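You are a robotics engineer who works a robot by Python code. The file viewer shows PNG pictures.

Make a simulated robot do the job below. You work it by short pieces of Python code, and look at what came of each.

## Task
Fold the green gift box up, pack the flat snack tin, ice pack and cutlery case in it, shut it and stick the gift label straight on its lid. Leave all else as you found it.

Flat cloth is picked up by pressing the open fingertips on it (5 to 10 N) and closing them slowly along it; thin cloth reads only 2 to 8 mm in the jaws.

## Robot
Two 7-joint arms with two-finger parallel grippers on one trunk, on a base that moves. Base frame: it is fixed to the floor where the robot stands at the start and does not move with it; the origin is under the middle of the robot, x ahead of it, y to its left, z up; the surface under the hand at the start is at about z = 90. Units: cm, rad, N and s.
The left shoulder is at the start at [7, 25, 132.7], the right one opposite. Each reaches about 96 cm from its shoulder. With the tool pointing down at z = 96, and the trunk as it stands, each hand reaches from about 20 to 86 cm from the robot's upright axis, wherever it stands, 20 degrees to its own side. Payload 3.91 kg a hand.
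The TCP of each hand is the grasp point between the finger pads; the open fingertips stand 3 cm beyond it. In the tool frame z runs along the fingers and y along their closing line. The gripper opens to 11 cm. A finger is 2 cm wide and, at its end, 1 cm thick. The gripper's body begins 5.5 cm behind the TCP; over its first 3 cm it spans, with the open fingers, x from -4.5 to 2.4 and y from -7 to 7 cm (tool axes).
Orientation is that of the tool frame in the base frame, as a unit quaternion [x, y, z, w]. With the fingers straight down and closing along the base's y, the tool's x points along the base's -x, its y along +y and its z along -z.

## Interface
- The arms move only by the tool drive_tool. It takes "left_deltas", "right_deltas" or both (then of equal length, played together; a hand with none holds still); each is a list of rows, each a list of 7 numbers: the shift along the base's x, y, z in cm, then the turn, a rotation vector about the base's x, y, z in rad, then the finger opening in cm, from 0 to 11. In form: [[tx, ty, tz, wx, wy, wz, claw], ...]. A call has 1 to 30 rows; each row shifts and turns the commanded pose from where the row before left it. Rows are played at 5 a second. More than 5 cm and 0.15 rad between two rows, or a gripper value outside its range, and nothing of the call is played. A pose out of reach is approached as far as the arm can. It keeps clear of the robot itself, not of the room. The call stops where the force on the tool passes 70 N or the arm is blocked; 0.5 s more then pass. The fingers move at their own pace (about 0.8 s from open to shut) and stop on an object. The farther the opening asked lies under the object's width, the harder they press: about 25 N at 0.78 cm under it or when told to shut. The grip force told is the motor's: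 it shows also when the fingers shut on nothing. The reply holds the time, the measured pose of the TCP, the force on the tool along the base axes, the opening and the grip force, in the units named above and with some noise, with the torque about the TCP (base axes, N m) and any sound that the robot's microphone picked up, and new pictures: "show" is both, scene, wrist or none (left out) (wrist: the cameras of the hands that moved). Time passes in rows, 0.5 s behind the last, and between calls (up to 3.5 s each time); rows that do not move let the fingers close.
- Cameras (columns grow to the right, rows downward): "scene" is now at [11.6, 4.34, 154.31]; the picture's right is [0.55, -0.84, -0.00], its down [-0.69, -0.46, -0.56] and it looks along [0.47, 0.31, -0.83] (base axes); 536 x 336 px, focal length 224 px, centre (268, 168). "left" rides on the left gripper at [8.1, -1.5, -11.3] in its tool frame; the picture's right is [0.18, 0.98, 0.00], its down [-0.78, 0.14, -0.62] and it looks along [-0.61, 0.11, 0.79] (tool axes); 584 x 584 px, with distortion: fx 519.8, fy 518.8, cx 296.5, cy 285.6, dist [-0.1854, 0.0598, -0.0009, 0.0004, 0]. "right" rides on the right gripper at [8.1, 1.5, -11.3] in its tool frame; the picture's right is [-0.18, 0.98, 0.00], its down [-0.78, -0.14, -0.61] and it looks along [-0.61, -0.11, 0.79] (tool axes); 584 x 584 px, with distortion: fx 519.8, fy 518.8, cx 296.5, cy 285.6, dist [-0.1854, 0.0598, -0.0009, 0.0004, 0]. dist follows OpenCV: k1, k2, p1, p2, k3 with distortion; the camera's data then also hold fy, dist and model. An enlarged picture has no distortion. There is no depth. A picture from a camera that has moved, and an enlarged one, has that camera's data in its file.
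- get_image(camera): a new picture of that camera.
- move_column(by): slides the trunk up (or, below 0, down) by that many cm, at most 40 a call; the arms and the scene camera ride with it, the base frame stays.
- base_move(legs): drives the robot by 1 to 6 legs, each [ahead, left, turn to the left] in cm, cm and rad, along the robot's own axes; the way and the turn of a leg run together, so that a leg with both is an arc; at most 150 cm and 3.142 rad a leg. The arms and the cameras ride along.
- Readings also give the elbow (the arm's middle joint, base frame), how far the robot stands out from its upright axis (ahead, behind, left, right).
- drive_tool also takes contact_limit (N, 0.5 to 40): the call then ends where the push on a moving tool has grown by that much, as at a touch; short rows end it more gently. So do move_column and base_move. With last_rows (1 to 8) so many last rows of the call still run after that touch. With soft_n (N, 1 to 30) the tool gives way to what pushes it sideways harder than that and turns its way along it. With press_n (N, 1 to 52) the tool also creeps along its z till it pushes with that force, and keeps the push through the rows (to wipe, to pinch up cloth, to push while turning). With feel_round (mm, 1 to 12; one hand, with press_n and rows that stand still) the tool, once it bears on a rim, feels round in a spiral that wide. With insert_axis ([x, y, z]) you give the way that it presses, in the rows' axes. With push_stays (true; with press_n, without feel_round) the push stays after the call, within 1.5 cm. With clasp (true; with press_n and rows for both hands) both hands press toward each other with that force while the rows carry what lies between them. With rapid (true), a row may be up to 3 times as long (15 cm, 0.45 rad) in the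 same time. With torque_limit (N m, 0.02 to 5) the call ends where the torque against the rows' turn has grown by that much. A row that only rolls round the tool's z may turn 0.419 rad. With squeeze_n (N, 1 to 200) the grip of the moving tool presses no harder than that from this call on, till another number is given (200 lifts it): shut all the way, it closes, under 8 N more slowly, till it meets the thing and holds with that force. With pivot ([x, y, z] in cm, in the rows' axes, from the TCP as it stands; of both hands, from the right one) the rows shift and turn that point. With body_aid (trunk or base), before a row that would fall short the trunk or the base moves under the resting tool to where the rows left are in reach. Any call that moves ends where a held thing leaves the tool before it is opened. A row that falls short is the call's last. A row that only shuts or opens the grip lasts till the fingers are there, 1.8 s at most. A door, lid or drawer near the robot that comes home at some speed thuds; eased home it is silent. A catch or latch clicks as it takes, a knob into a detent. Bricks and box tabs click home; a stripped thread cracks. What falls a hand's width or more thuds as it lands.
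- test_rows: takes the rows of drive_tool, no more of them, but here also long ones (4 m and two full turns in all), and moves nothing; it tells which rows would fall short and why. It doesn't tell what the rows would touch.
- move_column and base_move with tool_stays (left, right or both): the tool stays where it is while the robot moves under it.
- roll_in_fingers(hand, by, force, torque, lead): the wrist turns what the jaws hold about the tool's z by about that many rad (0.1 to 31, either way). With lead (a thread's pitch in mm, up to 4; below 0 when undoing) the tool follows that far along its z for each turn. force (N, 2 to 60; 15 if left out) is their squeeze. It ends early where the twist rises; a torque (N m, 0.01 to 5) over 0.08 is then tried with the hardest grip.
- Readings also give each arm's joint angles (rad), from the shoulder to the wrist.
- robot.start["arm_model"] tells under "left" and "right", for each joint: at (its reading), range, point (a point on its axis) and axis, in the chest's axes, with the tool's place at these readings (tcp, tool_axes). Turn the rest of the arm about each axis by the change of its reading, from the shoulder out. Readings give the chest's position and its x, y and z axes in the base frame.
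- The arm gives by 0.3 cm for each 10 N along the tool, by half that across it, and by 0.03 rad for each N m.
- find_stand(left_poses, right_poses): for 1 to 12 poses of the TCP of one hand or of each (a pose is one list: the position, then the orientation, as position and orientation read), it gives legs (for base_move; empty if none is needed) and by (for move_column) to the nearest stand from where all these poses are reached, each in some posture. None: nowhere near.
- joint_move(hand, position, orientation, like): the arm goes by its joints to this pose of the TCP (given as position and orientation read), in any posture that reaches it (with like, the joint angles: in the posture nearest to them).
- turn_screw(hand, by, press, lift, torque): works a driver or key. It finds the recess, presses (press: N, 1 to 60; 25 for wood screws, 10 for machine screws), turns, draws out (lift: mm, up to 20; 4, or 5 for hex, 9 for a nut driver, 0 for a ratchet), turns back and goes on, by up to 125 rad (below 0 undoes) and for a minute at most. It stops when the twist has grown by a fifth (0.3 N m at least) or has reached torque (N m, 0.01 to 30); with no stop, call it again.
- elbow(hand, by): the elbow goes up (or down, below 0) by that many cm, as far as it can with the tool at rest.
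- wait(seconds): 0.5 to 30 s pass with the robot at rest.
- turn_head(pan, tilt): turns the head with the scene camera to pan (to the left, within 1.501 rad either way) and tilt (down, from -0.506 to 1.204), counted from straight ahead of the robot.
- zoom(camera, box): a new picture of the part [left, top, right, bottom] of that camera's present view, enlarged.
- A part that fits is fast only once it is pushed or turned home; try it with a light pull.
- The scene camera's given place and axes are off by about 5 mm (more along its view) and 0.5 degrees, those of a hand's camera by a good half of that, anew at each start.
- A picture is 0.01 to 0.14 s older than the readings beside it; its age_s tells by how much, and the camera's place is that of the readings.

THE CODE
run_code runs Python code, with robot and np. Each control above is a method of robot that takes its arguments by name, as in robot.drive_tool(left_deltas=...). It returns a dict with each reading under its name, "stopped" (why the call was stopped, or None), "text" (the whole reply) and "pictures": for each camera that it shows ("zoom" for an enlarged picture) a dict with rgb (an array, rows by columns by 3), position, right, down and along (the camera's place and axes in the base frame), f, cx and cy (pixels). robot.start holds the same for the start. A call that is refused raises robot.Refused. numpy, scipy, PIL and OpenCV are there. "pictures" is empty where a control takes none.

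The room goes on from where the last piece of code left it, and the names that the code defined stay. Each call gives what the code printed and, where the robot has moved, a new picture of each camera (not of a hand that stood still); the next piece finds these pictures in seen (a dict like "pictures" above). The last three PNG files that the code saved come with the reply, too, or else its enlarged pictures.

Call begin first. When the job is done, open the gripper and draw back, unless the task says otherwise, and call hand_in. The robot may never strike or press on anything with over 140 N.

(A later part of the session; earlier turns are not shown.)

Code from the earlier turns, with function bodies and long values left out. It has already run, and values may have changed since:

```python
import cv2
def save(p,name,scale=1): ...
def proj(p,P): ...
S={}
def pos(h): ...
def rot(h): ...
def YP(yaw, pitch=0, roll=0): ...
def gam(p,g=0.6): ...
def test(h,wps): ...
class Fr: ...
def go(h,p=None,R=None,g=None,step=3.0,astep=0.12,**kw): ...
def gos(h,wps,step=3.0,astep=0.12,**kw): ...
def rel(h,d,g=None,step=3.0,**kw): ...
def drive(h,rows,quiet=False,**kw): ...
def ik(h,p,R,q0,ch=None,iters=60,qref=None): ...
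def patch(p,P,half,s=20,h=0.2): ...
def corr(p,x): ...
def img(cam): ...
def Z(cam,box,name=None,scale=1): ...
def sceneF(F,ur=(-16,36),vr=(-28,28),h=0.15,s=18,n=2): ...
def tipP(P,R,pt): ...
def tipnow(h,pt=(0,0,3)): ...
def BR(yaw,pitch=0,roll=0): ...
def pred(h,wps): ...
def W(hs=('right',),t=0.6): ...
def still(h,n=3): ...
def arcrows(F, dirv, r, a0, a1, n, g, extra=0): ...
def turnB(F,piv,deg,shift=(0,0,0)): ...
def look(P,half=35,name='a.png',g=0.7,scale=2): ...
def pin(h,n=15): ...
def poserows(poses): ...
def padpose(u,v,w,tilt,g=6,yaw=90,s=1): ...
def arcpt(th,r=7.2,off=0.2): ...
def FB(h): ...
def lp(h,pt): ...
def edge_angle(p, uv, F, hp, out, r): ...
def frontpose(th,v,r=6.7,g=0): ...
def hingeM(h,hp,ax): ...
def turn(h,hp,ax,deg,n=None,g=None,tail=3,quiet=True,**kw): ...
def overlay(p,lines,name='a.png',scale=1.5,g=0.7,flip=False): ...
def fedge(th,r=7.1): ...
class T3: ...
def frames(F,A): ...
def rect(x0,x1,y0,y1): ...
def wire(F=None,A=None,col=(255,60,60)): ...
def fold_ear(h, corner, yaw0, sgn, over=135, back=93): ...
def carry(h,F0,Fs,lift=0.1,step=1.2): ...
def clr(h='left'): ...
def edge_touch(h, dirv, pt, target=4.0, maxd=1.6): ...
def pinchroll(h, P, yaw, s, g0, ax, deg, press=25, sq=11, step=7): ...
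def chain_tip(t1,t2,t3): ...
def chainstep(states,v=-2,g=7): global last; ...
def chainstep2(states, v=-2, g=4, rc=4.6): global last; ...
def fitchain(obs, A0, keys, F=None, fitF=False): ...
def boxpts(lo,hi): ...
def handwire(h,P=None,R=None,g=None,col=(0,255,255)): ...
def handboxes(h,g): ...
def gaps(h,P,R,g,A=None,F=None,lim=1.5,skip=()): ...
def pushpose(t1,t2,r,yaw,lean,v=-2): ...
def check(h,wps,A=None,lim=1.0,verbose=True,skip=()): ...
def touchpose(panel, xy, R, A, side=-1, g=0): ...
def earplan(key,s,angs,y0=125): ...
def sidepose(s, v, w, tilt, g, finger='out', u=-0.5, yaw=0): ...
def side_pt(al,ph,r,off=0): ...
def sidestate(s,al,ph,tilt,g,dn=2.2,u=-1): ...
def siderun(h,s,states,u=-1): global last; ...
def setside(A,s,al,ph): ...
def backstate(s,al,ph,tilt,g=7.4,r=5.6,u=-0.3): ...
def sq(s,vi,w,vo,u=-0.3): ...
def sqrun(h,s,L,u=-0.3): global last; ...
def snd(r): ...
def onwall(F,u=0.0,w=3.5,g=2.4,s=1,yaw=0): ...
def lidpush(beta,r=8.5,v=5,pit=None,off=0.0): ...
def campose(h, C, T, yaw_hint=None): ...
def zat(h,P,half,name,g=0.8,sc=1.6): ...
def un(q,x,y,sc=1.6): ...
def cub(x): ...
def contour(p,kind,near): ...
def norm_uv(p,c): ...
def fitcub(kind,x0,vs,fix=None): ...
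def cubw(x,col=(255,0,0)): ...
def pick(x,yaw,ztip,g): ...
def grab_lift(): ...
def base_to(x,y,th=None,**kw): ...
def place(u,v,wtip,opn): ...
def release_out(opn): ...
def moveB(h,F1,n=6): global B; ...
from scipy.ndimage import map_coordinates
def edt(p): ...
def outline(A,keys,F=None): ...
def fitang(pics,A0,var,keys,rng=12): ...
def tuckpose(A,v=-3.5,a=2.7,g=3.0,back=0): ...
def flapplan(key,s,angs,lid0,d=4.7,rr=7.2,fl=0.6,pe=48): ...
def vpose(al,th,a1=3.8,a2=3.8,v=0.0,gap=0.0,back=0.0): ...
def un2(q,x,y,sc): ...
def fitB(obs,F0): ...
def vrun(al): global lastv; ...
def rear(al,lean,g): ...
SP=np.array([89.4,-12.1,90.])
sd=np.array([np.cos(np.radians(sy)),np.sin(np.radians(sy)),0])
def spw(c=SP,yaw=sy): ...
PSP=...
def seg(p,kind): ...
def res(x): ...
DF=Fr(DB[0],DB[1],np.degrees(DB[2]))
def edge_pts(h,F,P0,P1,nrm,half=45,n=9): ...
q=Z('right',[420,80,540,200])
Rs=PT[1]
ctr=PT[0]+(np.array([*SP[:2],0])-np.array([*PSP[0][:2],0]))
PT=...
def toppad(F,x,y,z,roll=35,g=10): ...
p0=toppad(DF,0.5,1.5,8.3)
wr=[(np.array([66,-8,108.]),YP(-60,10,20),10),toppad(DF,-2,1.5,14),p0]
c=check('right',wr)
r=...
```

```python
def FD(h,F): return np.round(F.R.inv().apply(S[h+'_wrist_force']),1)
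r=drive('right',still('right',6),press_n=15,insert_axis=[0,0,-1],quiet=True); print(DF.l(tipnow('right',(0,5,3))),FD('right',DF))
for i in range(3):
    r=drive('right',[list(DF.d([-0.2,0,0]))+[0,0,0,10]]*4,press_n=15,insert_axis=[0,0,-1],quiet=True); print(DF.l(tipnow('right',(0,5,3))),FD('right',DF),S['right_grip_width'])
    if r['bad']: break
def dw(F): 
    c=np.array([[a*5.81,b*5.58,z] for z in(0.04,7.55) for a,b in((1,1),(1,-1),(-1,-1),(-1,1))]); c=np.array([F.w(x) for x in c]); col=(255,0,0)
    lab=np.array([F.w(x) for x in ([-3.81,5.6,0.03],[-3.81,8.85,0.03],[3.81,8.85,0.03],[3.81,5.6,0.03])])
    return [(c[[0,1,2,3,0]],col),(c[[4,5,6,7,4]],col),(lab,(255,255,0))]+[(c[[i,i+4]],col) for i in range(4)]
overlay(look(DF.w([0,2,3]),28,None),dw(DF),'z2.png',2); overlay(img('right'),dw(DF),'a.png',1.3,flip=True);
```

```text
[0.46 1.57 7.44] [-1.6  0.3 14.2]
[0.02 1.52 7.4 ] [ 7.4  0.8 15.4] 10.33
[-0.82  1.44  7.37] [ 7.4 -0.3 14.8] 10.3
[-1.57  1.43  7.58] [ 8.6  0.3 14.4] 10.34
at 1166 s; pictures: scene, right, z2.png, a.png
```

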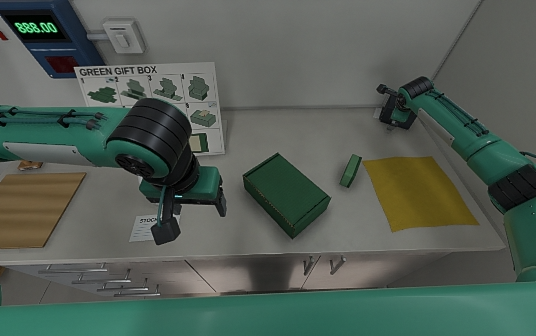

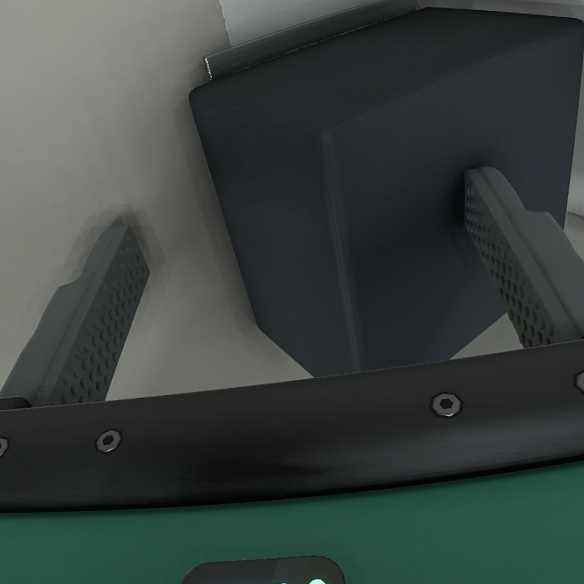

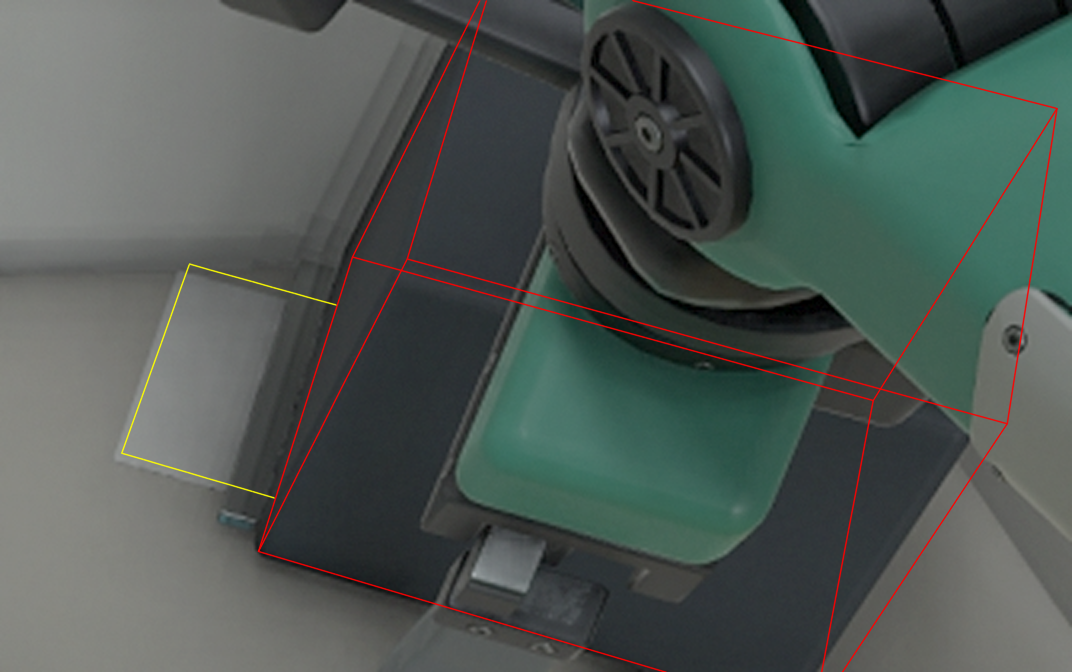

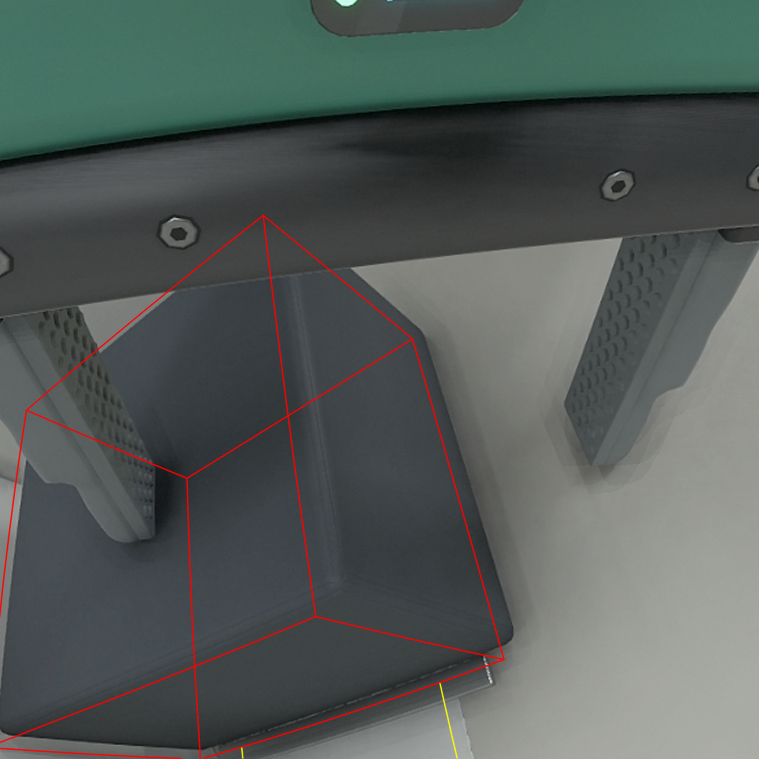

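```python
r=rel('right',[0,0,7.5],step=1.5,quiet=True)
def sidepush(F,x,y,z,roll=40):
    R=YP(F.deg-90,0,roll); return (tipP(F.w([x,y,z]),R,(0,0,3)),R,0)
def wallgap(p):
    out={}
    for n,(lo,hi) in handboxes('right',p[2]).items():
        Q=p[0]+p[1].apply(boxpts(lo,hi)); out[n]=(round(float((Q[:,1]-(-32.24+0.078*(Q[:,0]-85.17))).min()),1),round(float(((93.4-0.07*(Q[:,1]+4.7))-Q[:,0]).min()),1))
    return min(v[0] for v in out.values()),min(v[1] for v in out.values())
def blockgap(p,F,h='right'):
    P=np.array([[x,y,z] for x in np.linspace(-5.81,5.81,13) for y in np.linspace(-5.58,5.58,13) for z in np.linspace(0,7.6,9) if abs(x)>5.8 or abs(y)>5.5 or z>7.5]); Q=p[1].inv().apply(np.array([F.w(x) for x in P])-p[0]); out={}
    for n,(lo,hi) in handboxes(h,p[2]).items():
        q=np.maximum(np.array(lo)-Q,Q-np.array(hi)); d=(np.linalg.norm(np.maximum(q,0),axis=1)+np.minimum(q.max(1),0)).min()
        if d<1.2: out[n]=round(float(d),1)
    return out
p1=sidepush(DF,1.5,-7.2,4.3)
wr=[sidepush(DF,-3,-3,12),sidepush(DF,-3.5,-7.2,10.5),p1]
for p in wr: print(wallgap(p),blockgap(p,DF))
c=check('right',wr); pred('right',wr); test('right',wr)
```

```text
(6.6, 10.4) {}
(3.2, 12.9) {}
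(0.7, 8.5) {'tip1': 0.6, 'fin1': 0.6, 'tip-1': 0.6, 'fin-1': 0.6}
check right ikerr 0.0 elbow y -26 bottle 80 {}
 pred right err 0.00 q [ 1.09  0.84 -0.91  1.1   0.71 -1.13  2.31] elbow [ 34. -24. 116.] wrist [ 70. -18. 119.] bottle 83.6
 pred right err 0.00 q [ 1.03  0.92 -0.9   1.14  0.75 -1.08  2.29] elbow [ 31. -26. 116.] wrist [ 68. -22. 117.] bottle 86.5
 pred right err 0.00 q [ 1.08  0.75 -0.91  0.75  0.76 -0.88  2.12] elbow [ 36. -21. 114.] wrist [ 73. -24. 111.] bottle 84.9
every row is in reach
at 1168 s; pictures: scene, right
```

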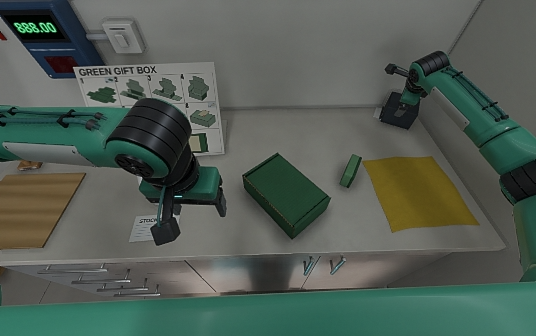

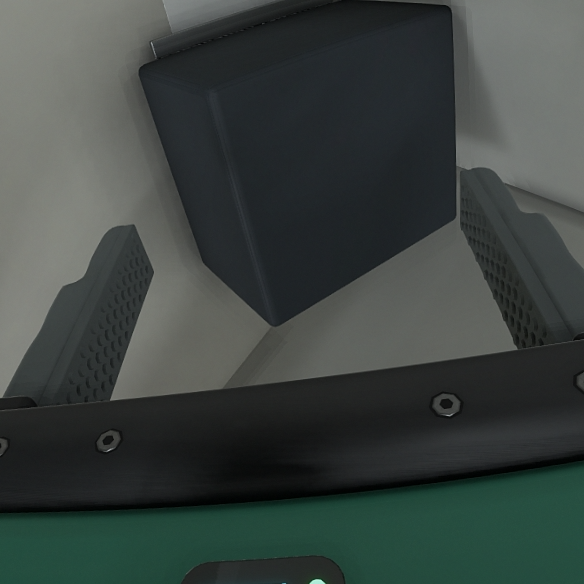

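```python
def sidepush(F,x,y,z,roll=40,dy=-5):
    R=YP(F.deg-90+dy,0,roll); return (tipP(F.w([x,y,z]),R,(0,0,3)),R,0)
p1=sidepush(DF,1.5,-7.4,4.3)
wr=[sidepush(DF,-3,-3,12),sidepush(DF,-3.5,-7.1,10.5),p1]
for p in wr: print(wallgap(p),blockgap(p,DF))
r=gos('right',wr[:2],quiet=True)
r=go('right',*p1,step=0.5,contact_limit=5)
if not r['bad']:
    for i in range(9):
        r=drive('right',[list(DF.d([0,0.25,0]))+[0,0,0,0]]+[[0]*7]*2,quiet=True); print(DF.l(tipnow('right',(0,0,3))),FD('right',DF))
        if r['bad'] or np.linalg.norm(FD('right',DF))>18: break
overlay(look(DF.w([0,2,3]),28,None),dw(DF),'z2.png',2); overlay(img('right'),dw(DF),'a.png',1.3,flip=True);
```

```text
(6.9, 10.4) {}
(3.6, 12.8) {}
(0.9, 8.6) {'tip1': 0.8, 'fin1': 0.6, 'tip-1': 0.7, 'fin-1': 0.4, 'rail': 1.1}
t=1173.5 stop=None
 right p=[ 83.6  -28.72  96.62] z=[ 0.56 -0.32 -0.77] y=[ 0.67 -0.38  0.64] F=[-0.9, -0.4, 0.0] T=[-0.01, 0.01, 0.0] w=0.00 g=19.6 el=[ 35. -21. 115.]
[ 1.56 -7.15  4.28] [ 0.2  0.6 -0.4]
[ 1.57 -7.12  4.31] [-1.2 -3.6 -1.3]
[ 1.5  -7.07  4.31] [-1.  -6.5  1.7]
[ 1.42 -6.88  4.34] [ -2.8 -10.1   2. ]
[ 1.42 -6.85  4.34] [ -4.9 -11.8   2. ]
[ 1.42 -6.73  4.28] [ -7.8 -16.6   0.4]
at 1178 s; pictures: scene, right, z2.png, a.png
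```

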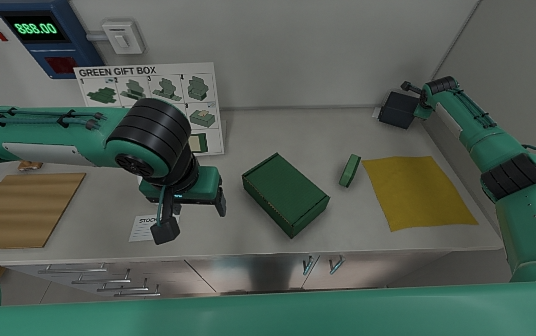

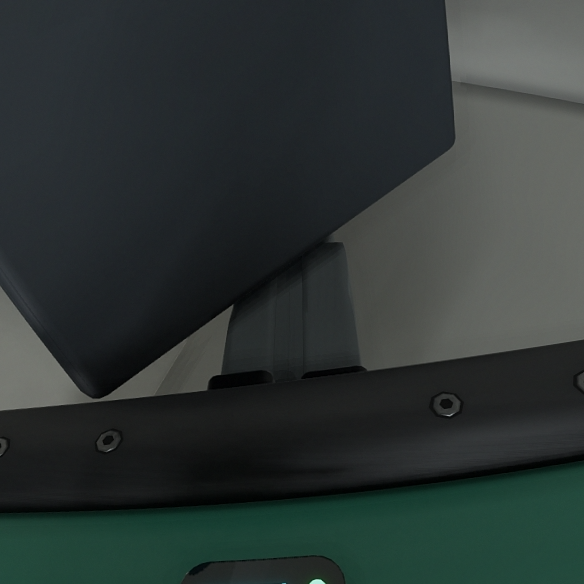

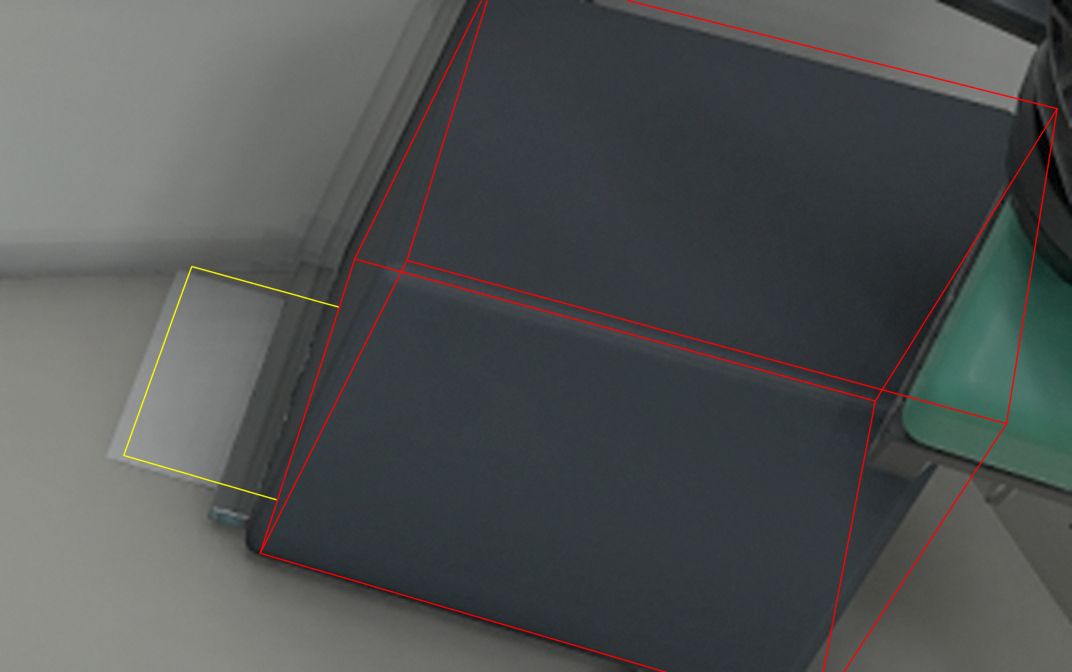

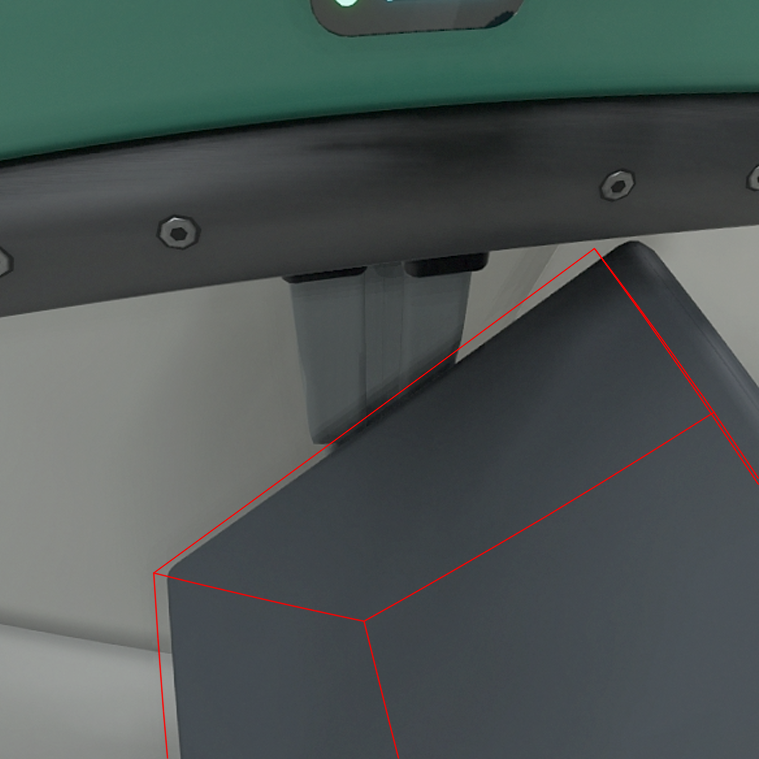

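```python
r=rel('right',DF.d([-0.6,-1.3,0]),step=0.4,quiet=True); print(FD('right',DF),DF.l(tipnow('right',(0,0,3))))
r=gos('right',[sidepush(DF,-3.5,-7.1,10.5),sidepush(DF,-4,-3,14)],step=1.5,quiet=True)
def padpush(F,x,y,z,pit=35,roll=21,g=11):
    R=YP(F.deg,pit,roll); return (tipP(F.w([x,y,z]),R,(0,-g/2,3)),R,g)
for x in (3,4):
    p1=padpush(DF,x,-6.1,5.7); print(x,wallgap(p1),blockgap(p1,DF))
wr=[padpush(DF,-2,-4,13),padpush(DF,0,-6.1,9.5),padpush(DF,3.5,-6.1,5.7)]
for p in wr: print(wallgap(p),blockgap(p,DF))
c=check('right',wr); pred('right',wr); test('right',wr)
r=gos('right',wr[:1],quiet=True); drive('right',still('right',2),quiet=True)
overlay(img('right'),dw(DF),'a.png',1.5,flip=True);
```

```text
[-0.8 -0.6 -1.1] [ 0.9  -6.98  4.21]
3 (0.0, 3.8) {'tip1': 0.9, 'tip-1': 0.5}
4 (-0.5, 2.9) {'tip1': 0.9, 'tip-1': 0.5}
(4.3, 7.2) {}
(1.5, 6.5) {}
(-0.2, 3.4) {'tip1': 0.9, 'tip-1': 0.6}
check right ikerr 0.0 elbow y -26 bottle 82 {}
 pred right err 0.00 q [ 1.21  0.89 -1.06  1.01  1.27 -0.94  0.45] elbow [ 34. -25. 119.] wrist [ 71. -22. 121.] bottle 87.0
 pred right err 0.00 q [ 1.19  0.85 -1.04  0.87  1.33 -0.89  0.31] elbow [ 35. -24. 118.] wrist [ 72. -25. 118.] bottle 87.6
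 pred right err 0.00 q [ 1.23  0.68 -1.    0.5   1.42 -0.84  0.04] elbow [ 39. -19. 118.] wrist [ 75. -26. 114.] bottle 82.4
every row is in reach
at 1186 s; pictures: scene, right, a.png
```

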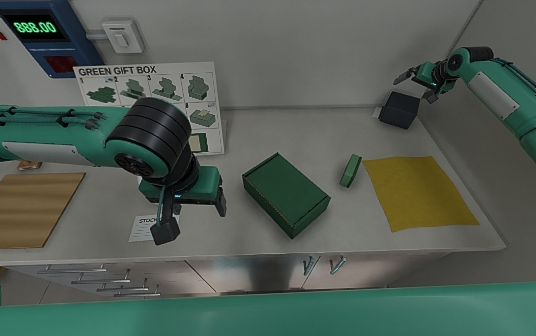

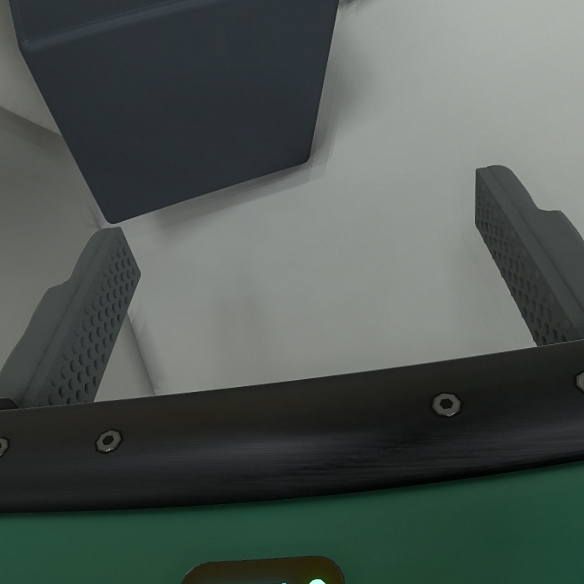

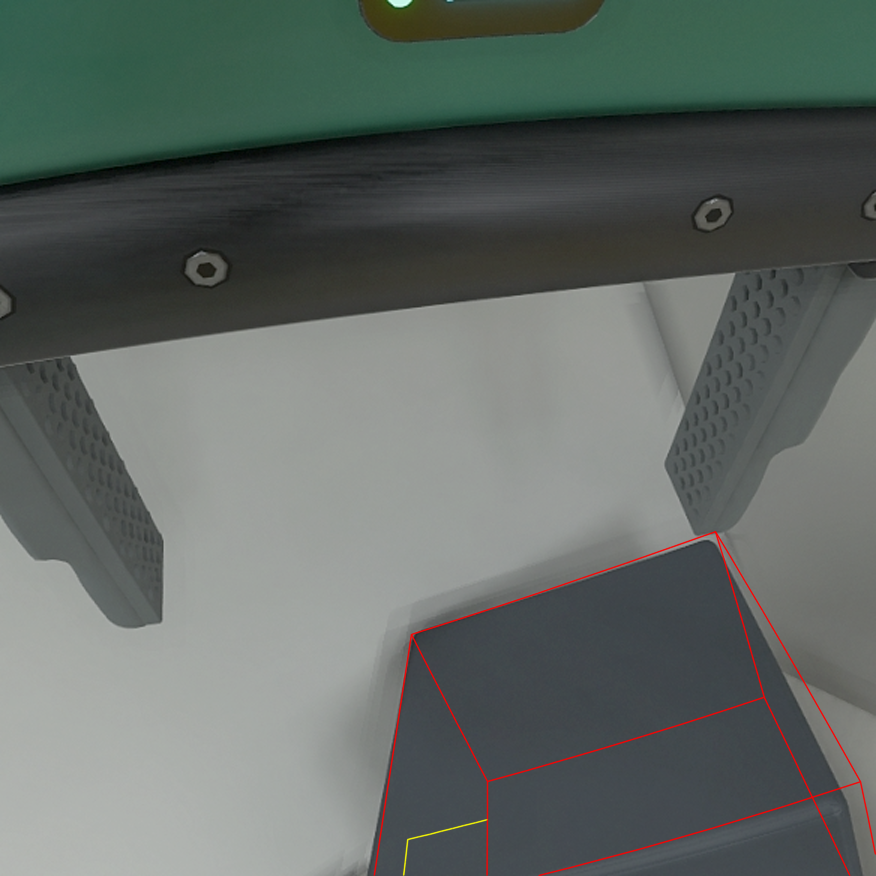

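```python
DF=turnB(DF,[5.8,5.58,0],-1.5,[0,0,0]); print(DF.o,DF.deg)
def padpush(F,x,y,z,pit=35,roll=21,dy=0,g=11):
    R=YP(F.deg+dy,pit,roll); return (tipP(F.w([x,y,z]),R,(0,-g/2,3)),R,g)
q0=np.array(S['right_joint angles'])
for pit in (40,50,58):
  for roll in (15,21):
    for dy in (0,-8):
        p1=padpush(DF,3.5,-5.9,6.2,pit,roll,dy); q,e,pts=ik('right',p1[0],p1[1],q0); q,e,pts=ik('right',p1[0],p1[1],q)
        n=DF.R.inv().apply(p1[1].apply([0,1,0]))
        print(pit,roll,dy,wallgap(p1),blockgap(p1,DF),round(e,2),pts[3].round(0),'wrist',pts[5].round(0),'padn',n.round(2))
```

```text
[ 87.09 -22.23  90.  ] -26.385710851467977
40 15 0 (1.5, 2.7) {'tip1': 0.2, 'tip-1': 0.3, 'fin-1': 1.0} 0.0 [ 38. -21. 117.] wrist [ 74. -23. 114.] padn [-0.17  0.97  0.2 ]
40 15 -8 (1.6, 1.3) {'tip1': 0.5, 'tip-1': 0.2, 'fin-1': 0.7} 0.0 [ 39. -19. 118.] wrist [ 75. -21. 114.] padn [-0.03  0.98  0.2 ]
40 21 0 (0.7, 3.5) {'tip1': 1.0, 'tip-1': 0.3} 0.0 [ 37. -22. 117.] wrist [ 73. -25. 113.] padn [-0.23  0.93  0.27]
40 21 -8 (1.3, 2.1) {'tip1': 1.0, 'tip-1': 0.2, 'fin-1': 0.9} 0.0 [ 37. -21. 117.] wrist [ 74. -23. 113.] padn [-0.1   0.96  0.27]
50 15 0 (1.6, 3.1) {'tip1': 0.1, 'tip-1': 0.3, 'fin-1': 1.0} 0.0 [ 35. -23. 116.] wrist [ 72. -22. 111.] padn [-0.2   0.97  0.17]
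50 15 -8 (1.7, 1.6) {'tip1': -0.1, 'tip-1': 0.3, 'fin-1': 0.7} 0.0 [ 36. -22. 116.] wrist [ 73. -20. 111.] padn [-0.06  0.98  0.17]
50 21 0 (1.3, 4.1) {'tip1': 0.5, 'tip-1': 0.3} 0.0 [ 34. -24. 115.] wrist [ 71. -24. 111.] padn [-0.27  0.93  0.23]
50 21 -8 (1.6, 2.6) {'tip1': 0.5, 'tip-1': 0.3, 'fin-1': 0.9} 0.0 [ 35. -23. 116.] wrist [ 72. -22. 111.] padn [-0.14  0.96  0.23]
58 15 0 (1.8, 3.4) {'tip1': -0.2, 'fin1': 0.7, 'tip-1': 0.3, 'fin-1': 1.0} 0.0 [ 34. -24. 114.] wrist [ 70. -21. 108.] padn [-0.22  0.97  0.14]
58 15 -8 (1.8, 1.9) {'tip1': -0.3, 'fin1': 0.5, 'tip-1': 0.3, 'fin-1': 0.6, 'rail': 1.1} 0.0 [ 35. -22. 114.] wrist [ 72. -19. 108.] padn [-0.08  0.99  0.14]
58 21 0 (1.5, 4.5) {'tip1': 0.2, 'fin1': 1.2, 'tip-1': 0.3} 0.0 [ 33. -25. 114.] wrist [ 69. -23. 108.] padn [-0.3   0.93  0.19]
58 21 -8 (1.7, 3.0) {'tip1': 0.0, 'fin1': 1.1, 'tip-1': 0.3, 'fin-1': 0.9} 0.0 [ 34. -24. 114.] wrist [ 70. -21. 108.] padn [-0.17  0.97  0.19]
at 1186 s; pictures: none, as the robot has not moved
```

```python
import inspect
print(pos('right'),pos('left'))
```

```text
[ 82.66 -20.34 106.86] [ 30.04  42.17 113.02]
at 1186 s; pictures: none, as the robot has not moved
```

```python
p=img('scene'); overlay(p,dw(DF),'a.png',2)
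p=look(DF.w([0,0,3]),45,None); overlay(p,dw(DF),'b.png',2)
p=img('right'); overlay(p,dw(DF),'c.png',1.5,flip=True)
print(DF.o,DF.deg)
```

```text
[ 87.09 -22.23  90.  ] -26.385710851467977
at 1186 s; pictures: a.png, b.png, c.png
```

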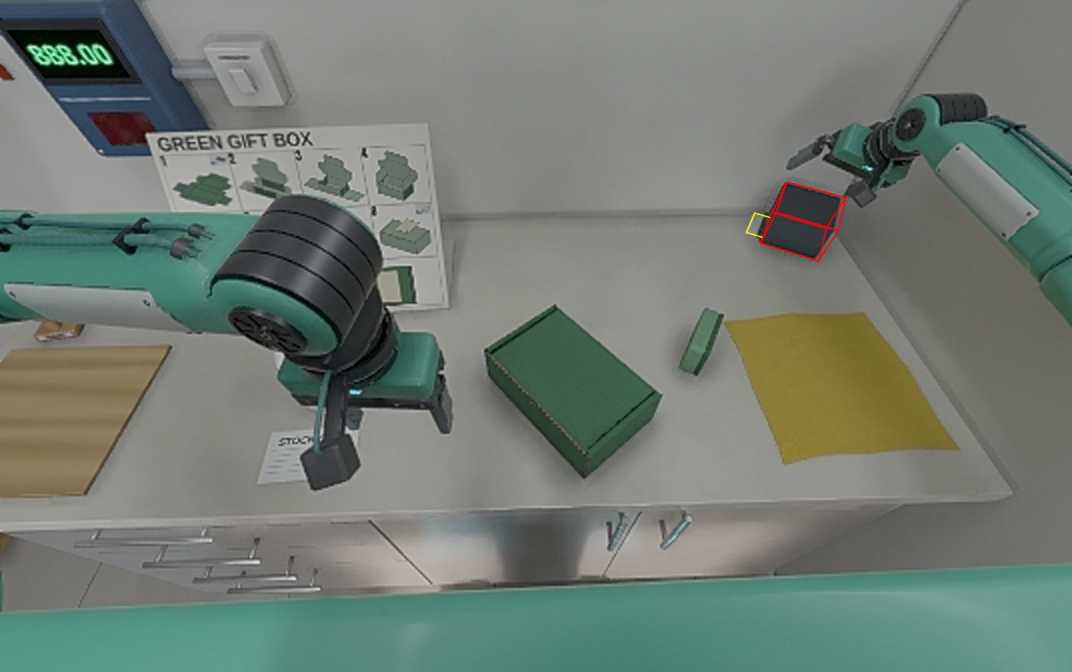

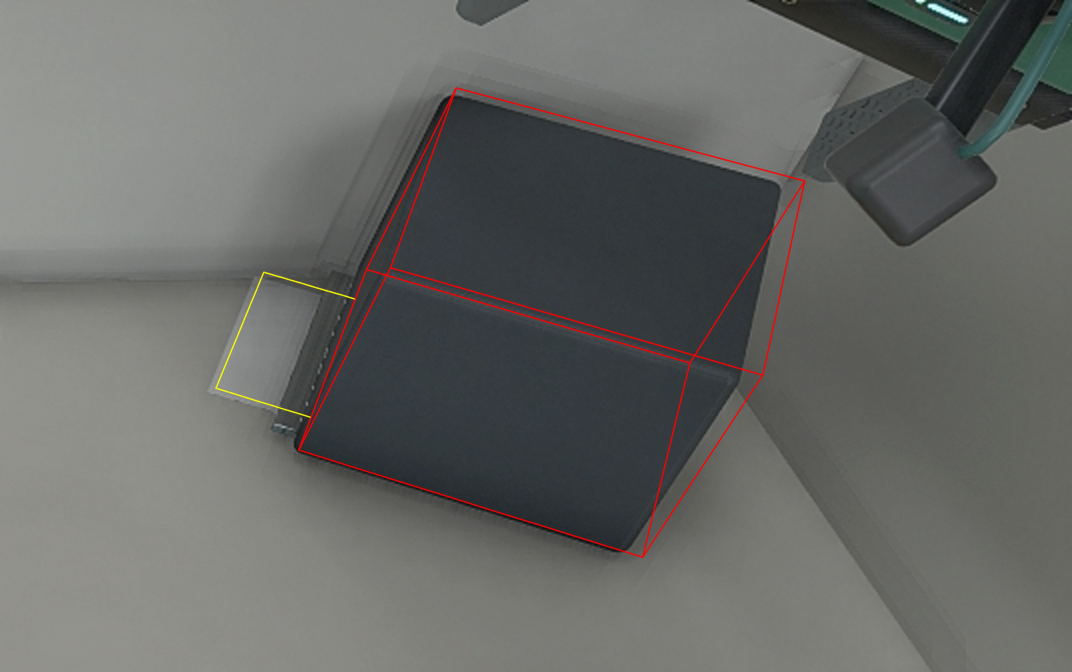

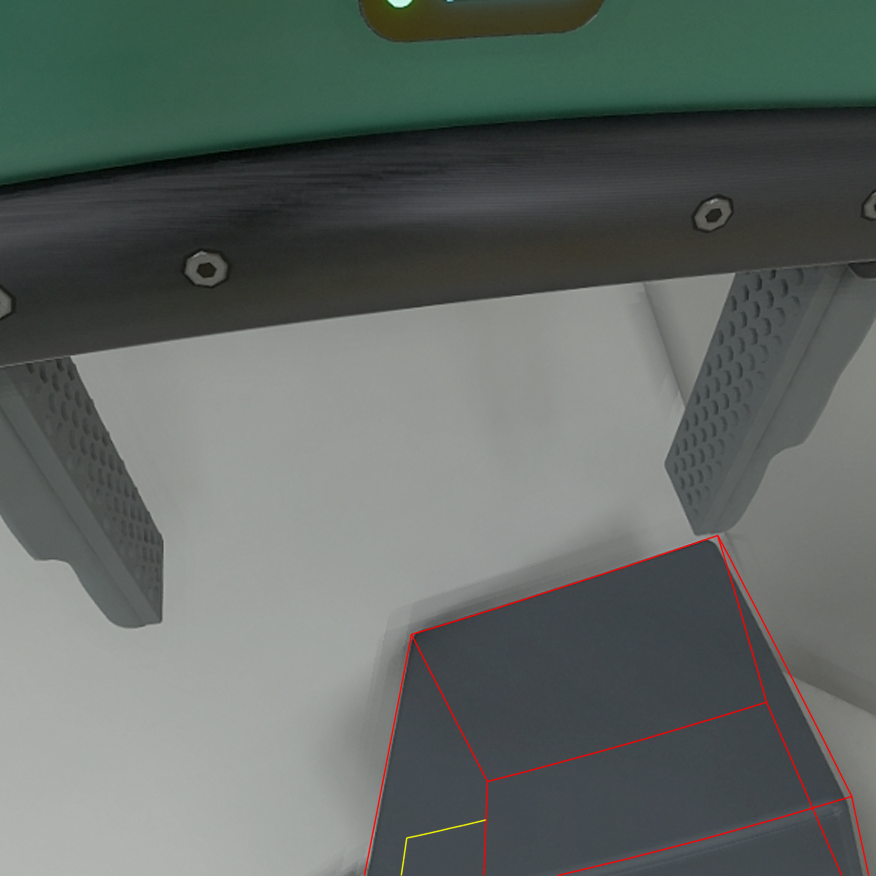

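```python
p=Z('scene',[160,60,235,160]); save(gam(p,0.9),'a.png',2)
p=robot.start['pictures']['scene']; save(gam(p,0.8),'b.png',2)
p=look(DF.w([0,7,1]),22,'c.png')
```

```text
at 1186 s; pictures: a.png, b.png, c.png
```

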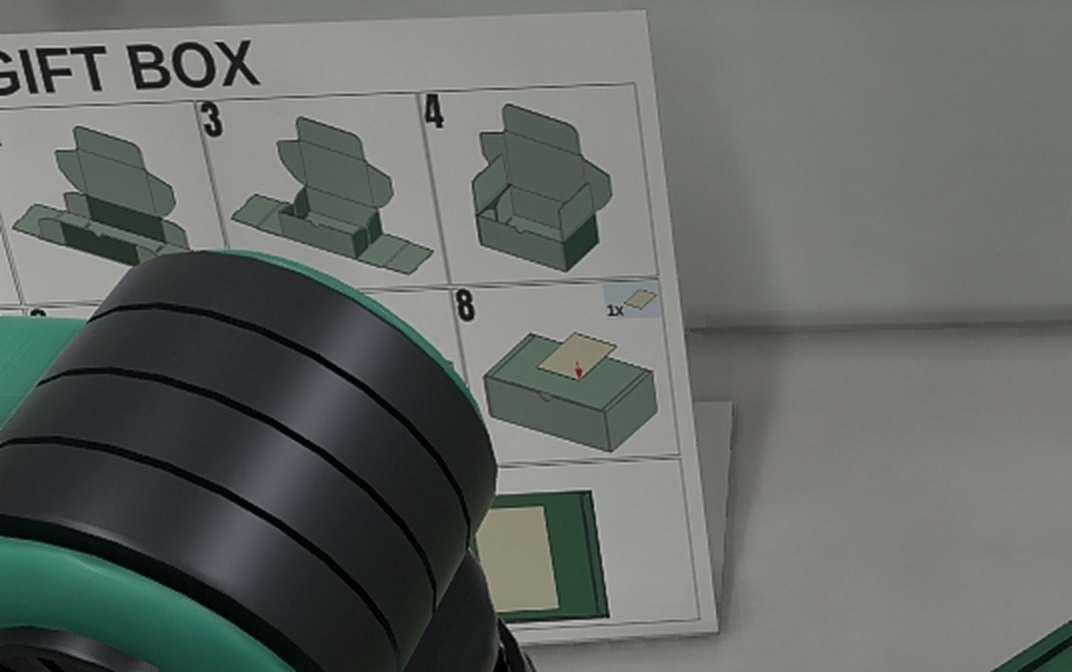

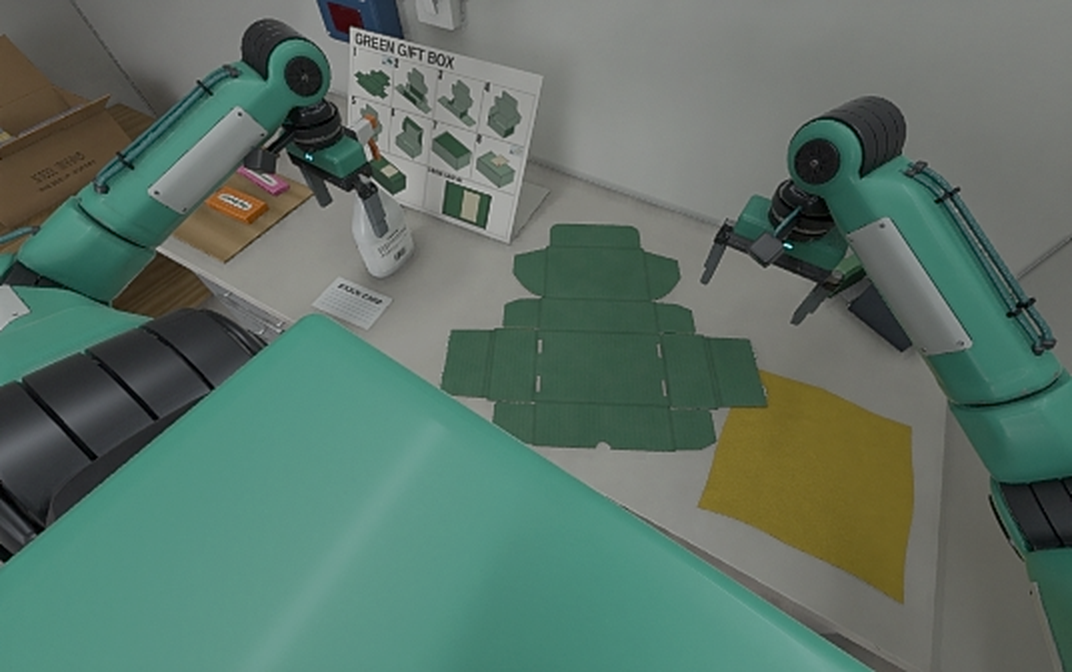

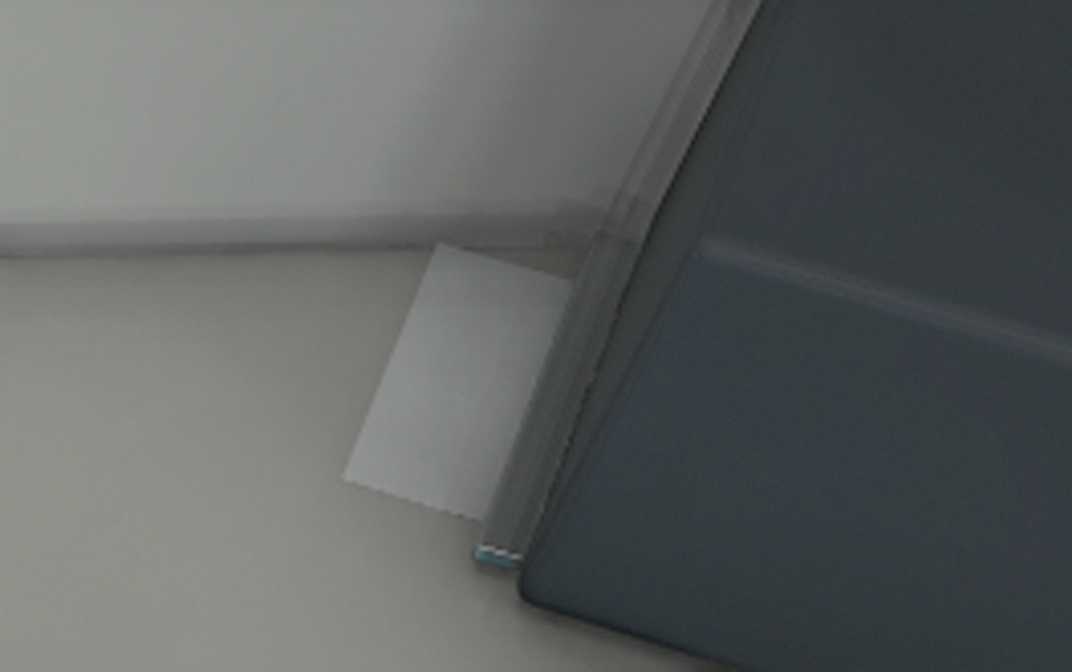

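```python
W=[padpush(DF,0,-6.1,11,pit=40,roll=21,dy=-8),padpush(DF,3.3,-6.1,8.8,pit=40,roll=21,dy=-8),padpush(DF,3.5,-6.0,6.2,pit=40,roll=21,dy=-8)]
for w in W: print(wallgap(w),blockgap(w,DF))
check('right',W)
r=gos('right',W[:2],step=2,contact_limit=6)
print(DF.l(tipnow('right',(0,-5.5,3))))
p=img('right'); overlay(p,dw(DF),'c.png',1.5,flip=True)
p=look(DF.w([0,0,3]),45,None); overlay(p,dw(DF),'b.png',2)
```

```text
(3.0, 5.2) {}
(1.3, 2.4) {'tip-1': 0.8}
(1.3, 2.1) {'tip1': 1.0, 'tip-1': 0.3, 'fin-1': 1.0}
check right ikerr 0.0 elbow y -25 bottle 84 {}
t=1189.3 stop=None
 right p=[ 87.12 -23.95 102.42] z=[ 0.7  -0.04 -0.72] y=[0.34 0.9  0.28] F=[-0.2, -0.5, 0.1] T=[0.0, 0.02, 0.01] w=10.97 g=0.1 el=[ 36. -22. 118.]
[ 3.25 -5.98  8.76]
at 1189 s; pictures: scene, right, c.png, b.png
```

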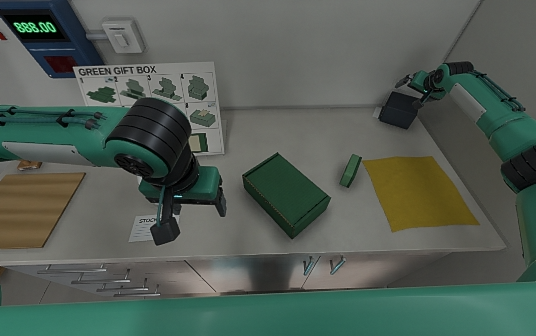

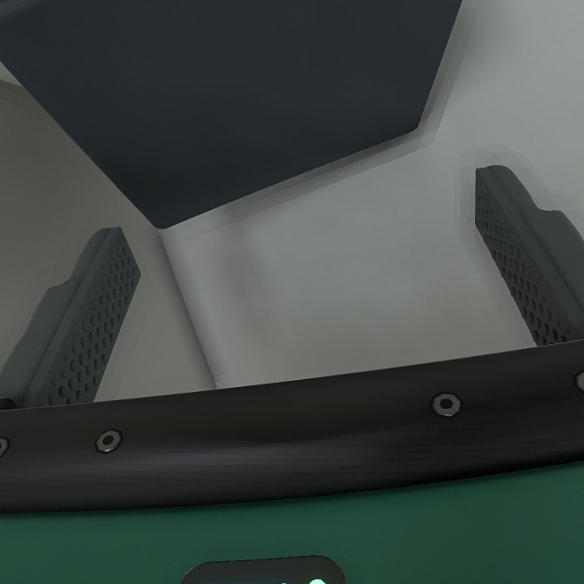

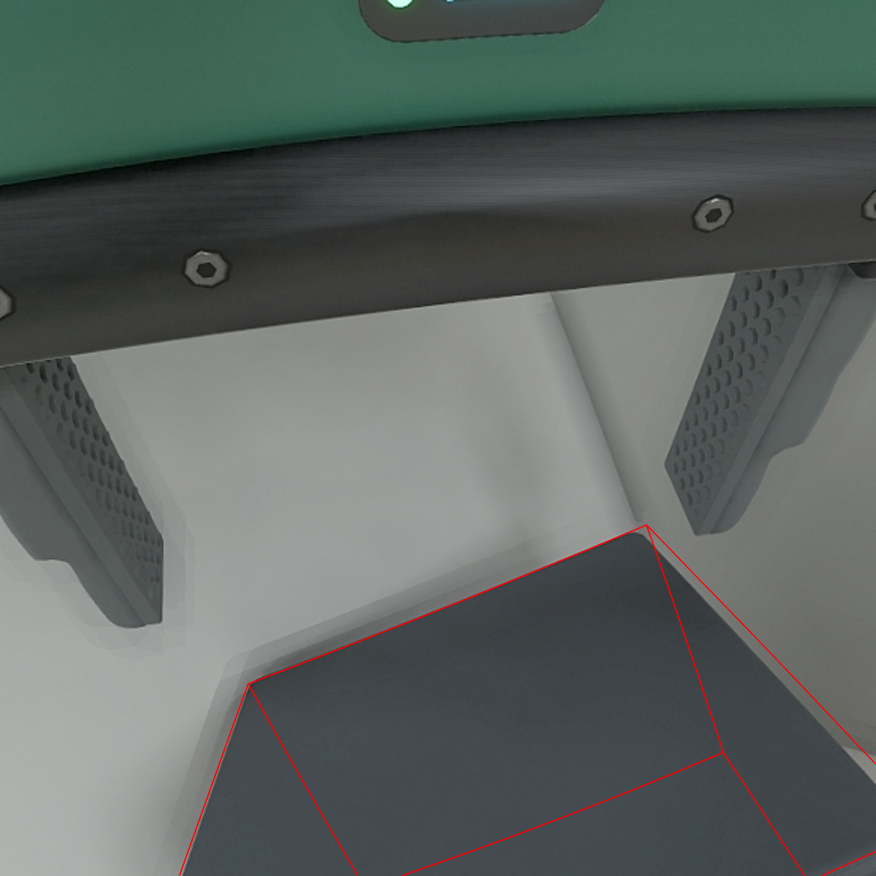

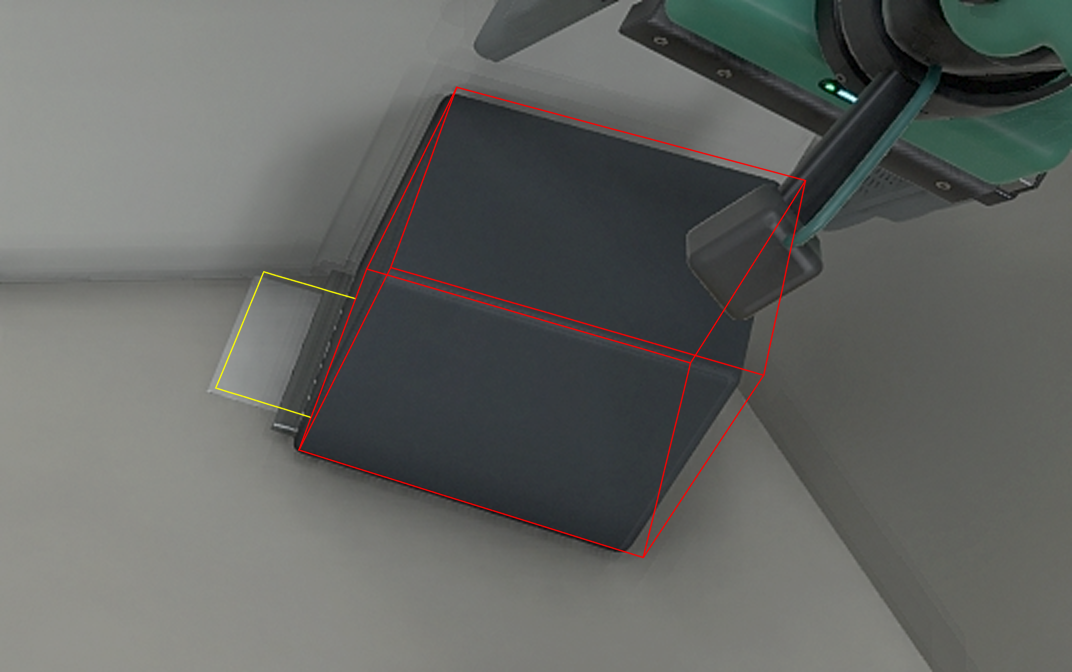

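```python
r=gos('right',W[2:],step=1,contact_limit=6)
print(DF.l(tipnow('right',(0,-5.5,3))))
if not r['bad']:
    d=DF.d([-0.5,0.86,0])
    for i in range(5):
        r=rel('right',d*0.5,step=0.25,quiet=True,contact_limit=15)
        print(DF.l(tipnow('right',(0,-5.5,3))).round(2),FD('right',DF),r['stopped'])
        if r['bad'] or np.linalg.norm(FD('right',DF))>20: break
p=img('right'); overlay(p,dw(DF),'c.png',1.5,flip=True)
p=look(DF.w([0,0,3]),45,None); overlay(p,dw(DF),'b.png',2)
```

```text
t=1191.0 stop=None
 right p=[ 87.29 -24.27  99.97] z=[ 0.7  -0.05 -0.72] y=[0.34 0.9  0.27] F=[0.4, 0.5, 0.1] T=[0.03, -0.02, 0.01] w=10.97 g=0.0 el=[ 37. -21. 117.]
[ 3.55 -6.2   6.32]
[ 3.38 -5.78  6.35] [-0.  -0.4  0.8] None
[ 3.17 -5.67  6.24] [ 0.8 -5.4  0.2] None
[ 2.94 -5.05  6.31] [ 2.2 -4.5  0.4] None
[ 2.75 -4.56  6.14] [ 1.3 -5.3  0.9] None
[ 2.49 -4.29  6.22] [ 3.3 -4.2 -0.2] None
at 1195 s; pictures: scene, right, c.png, b.png
```

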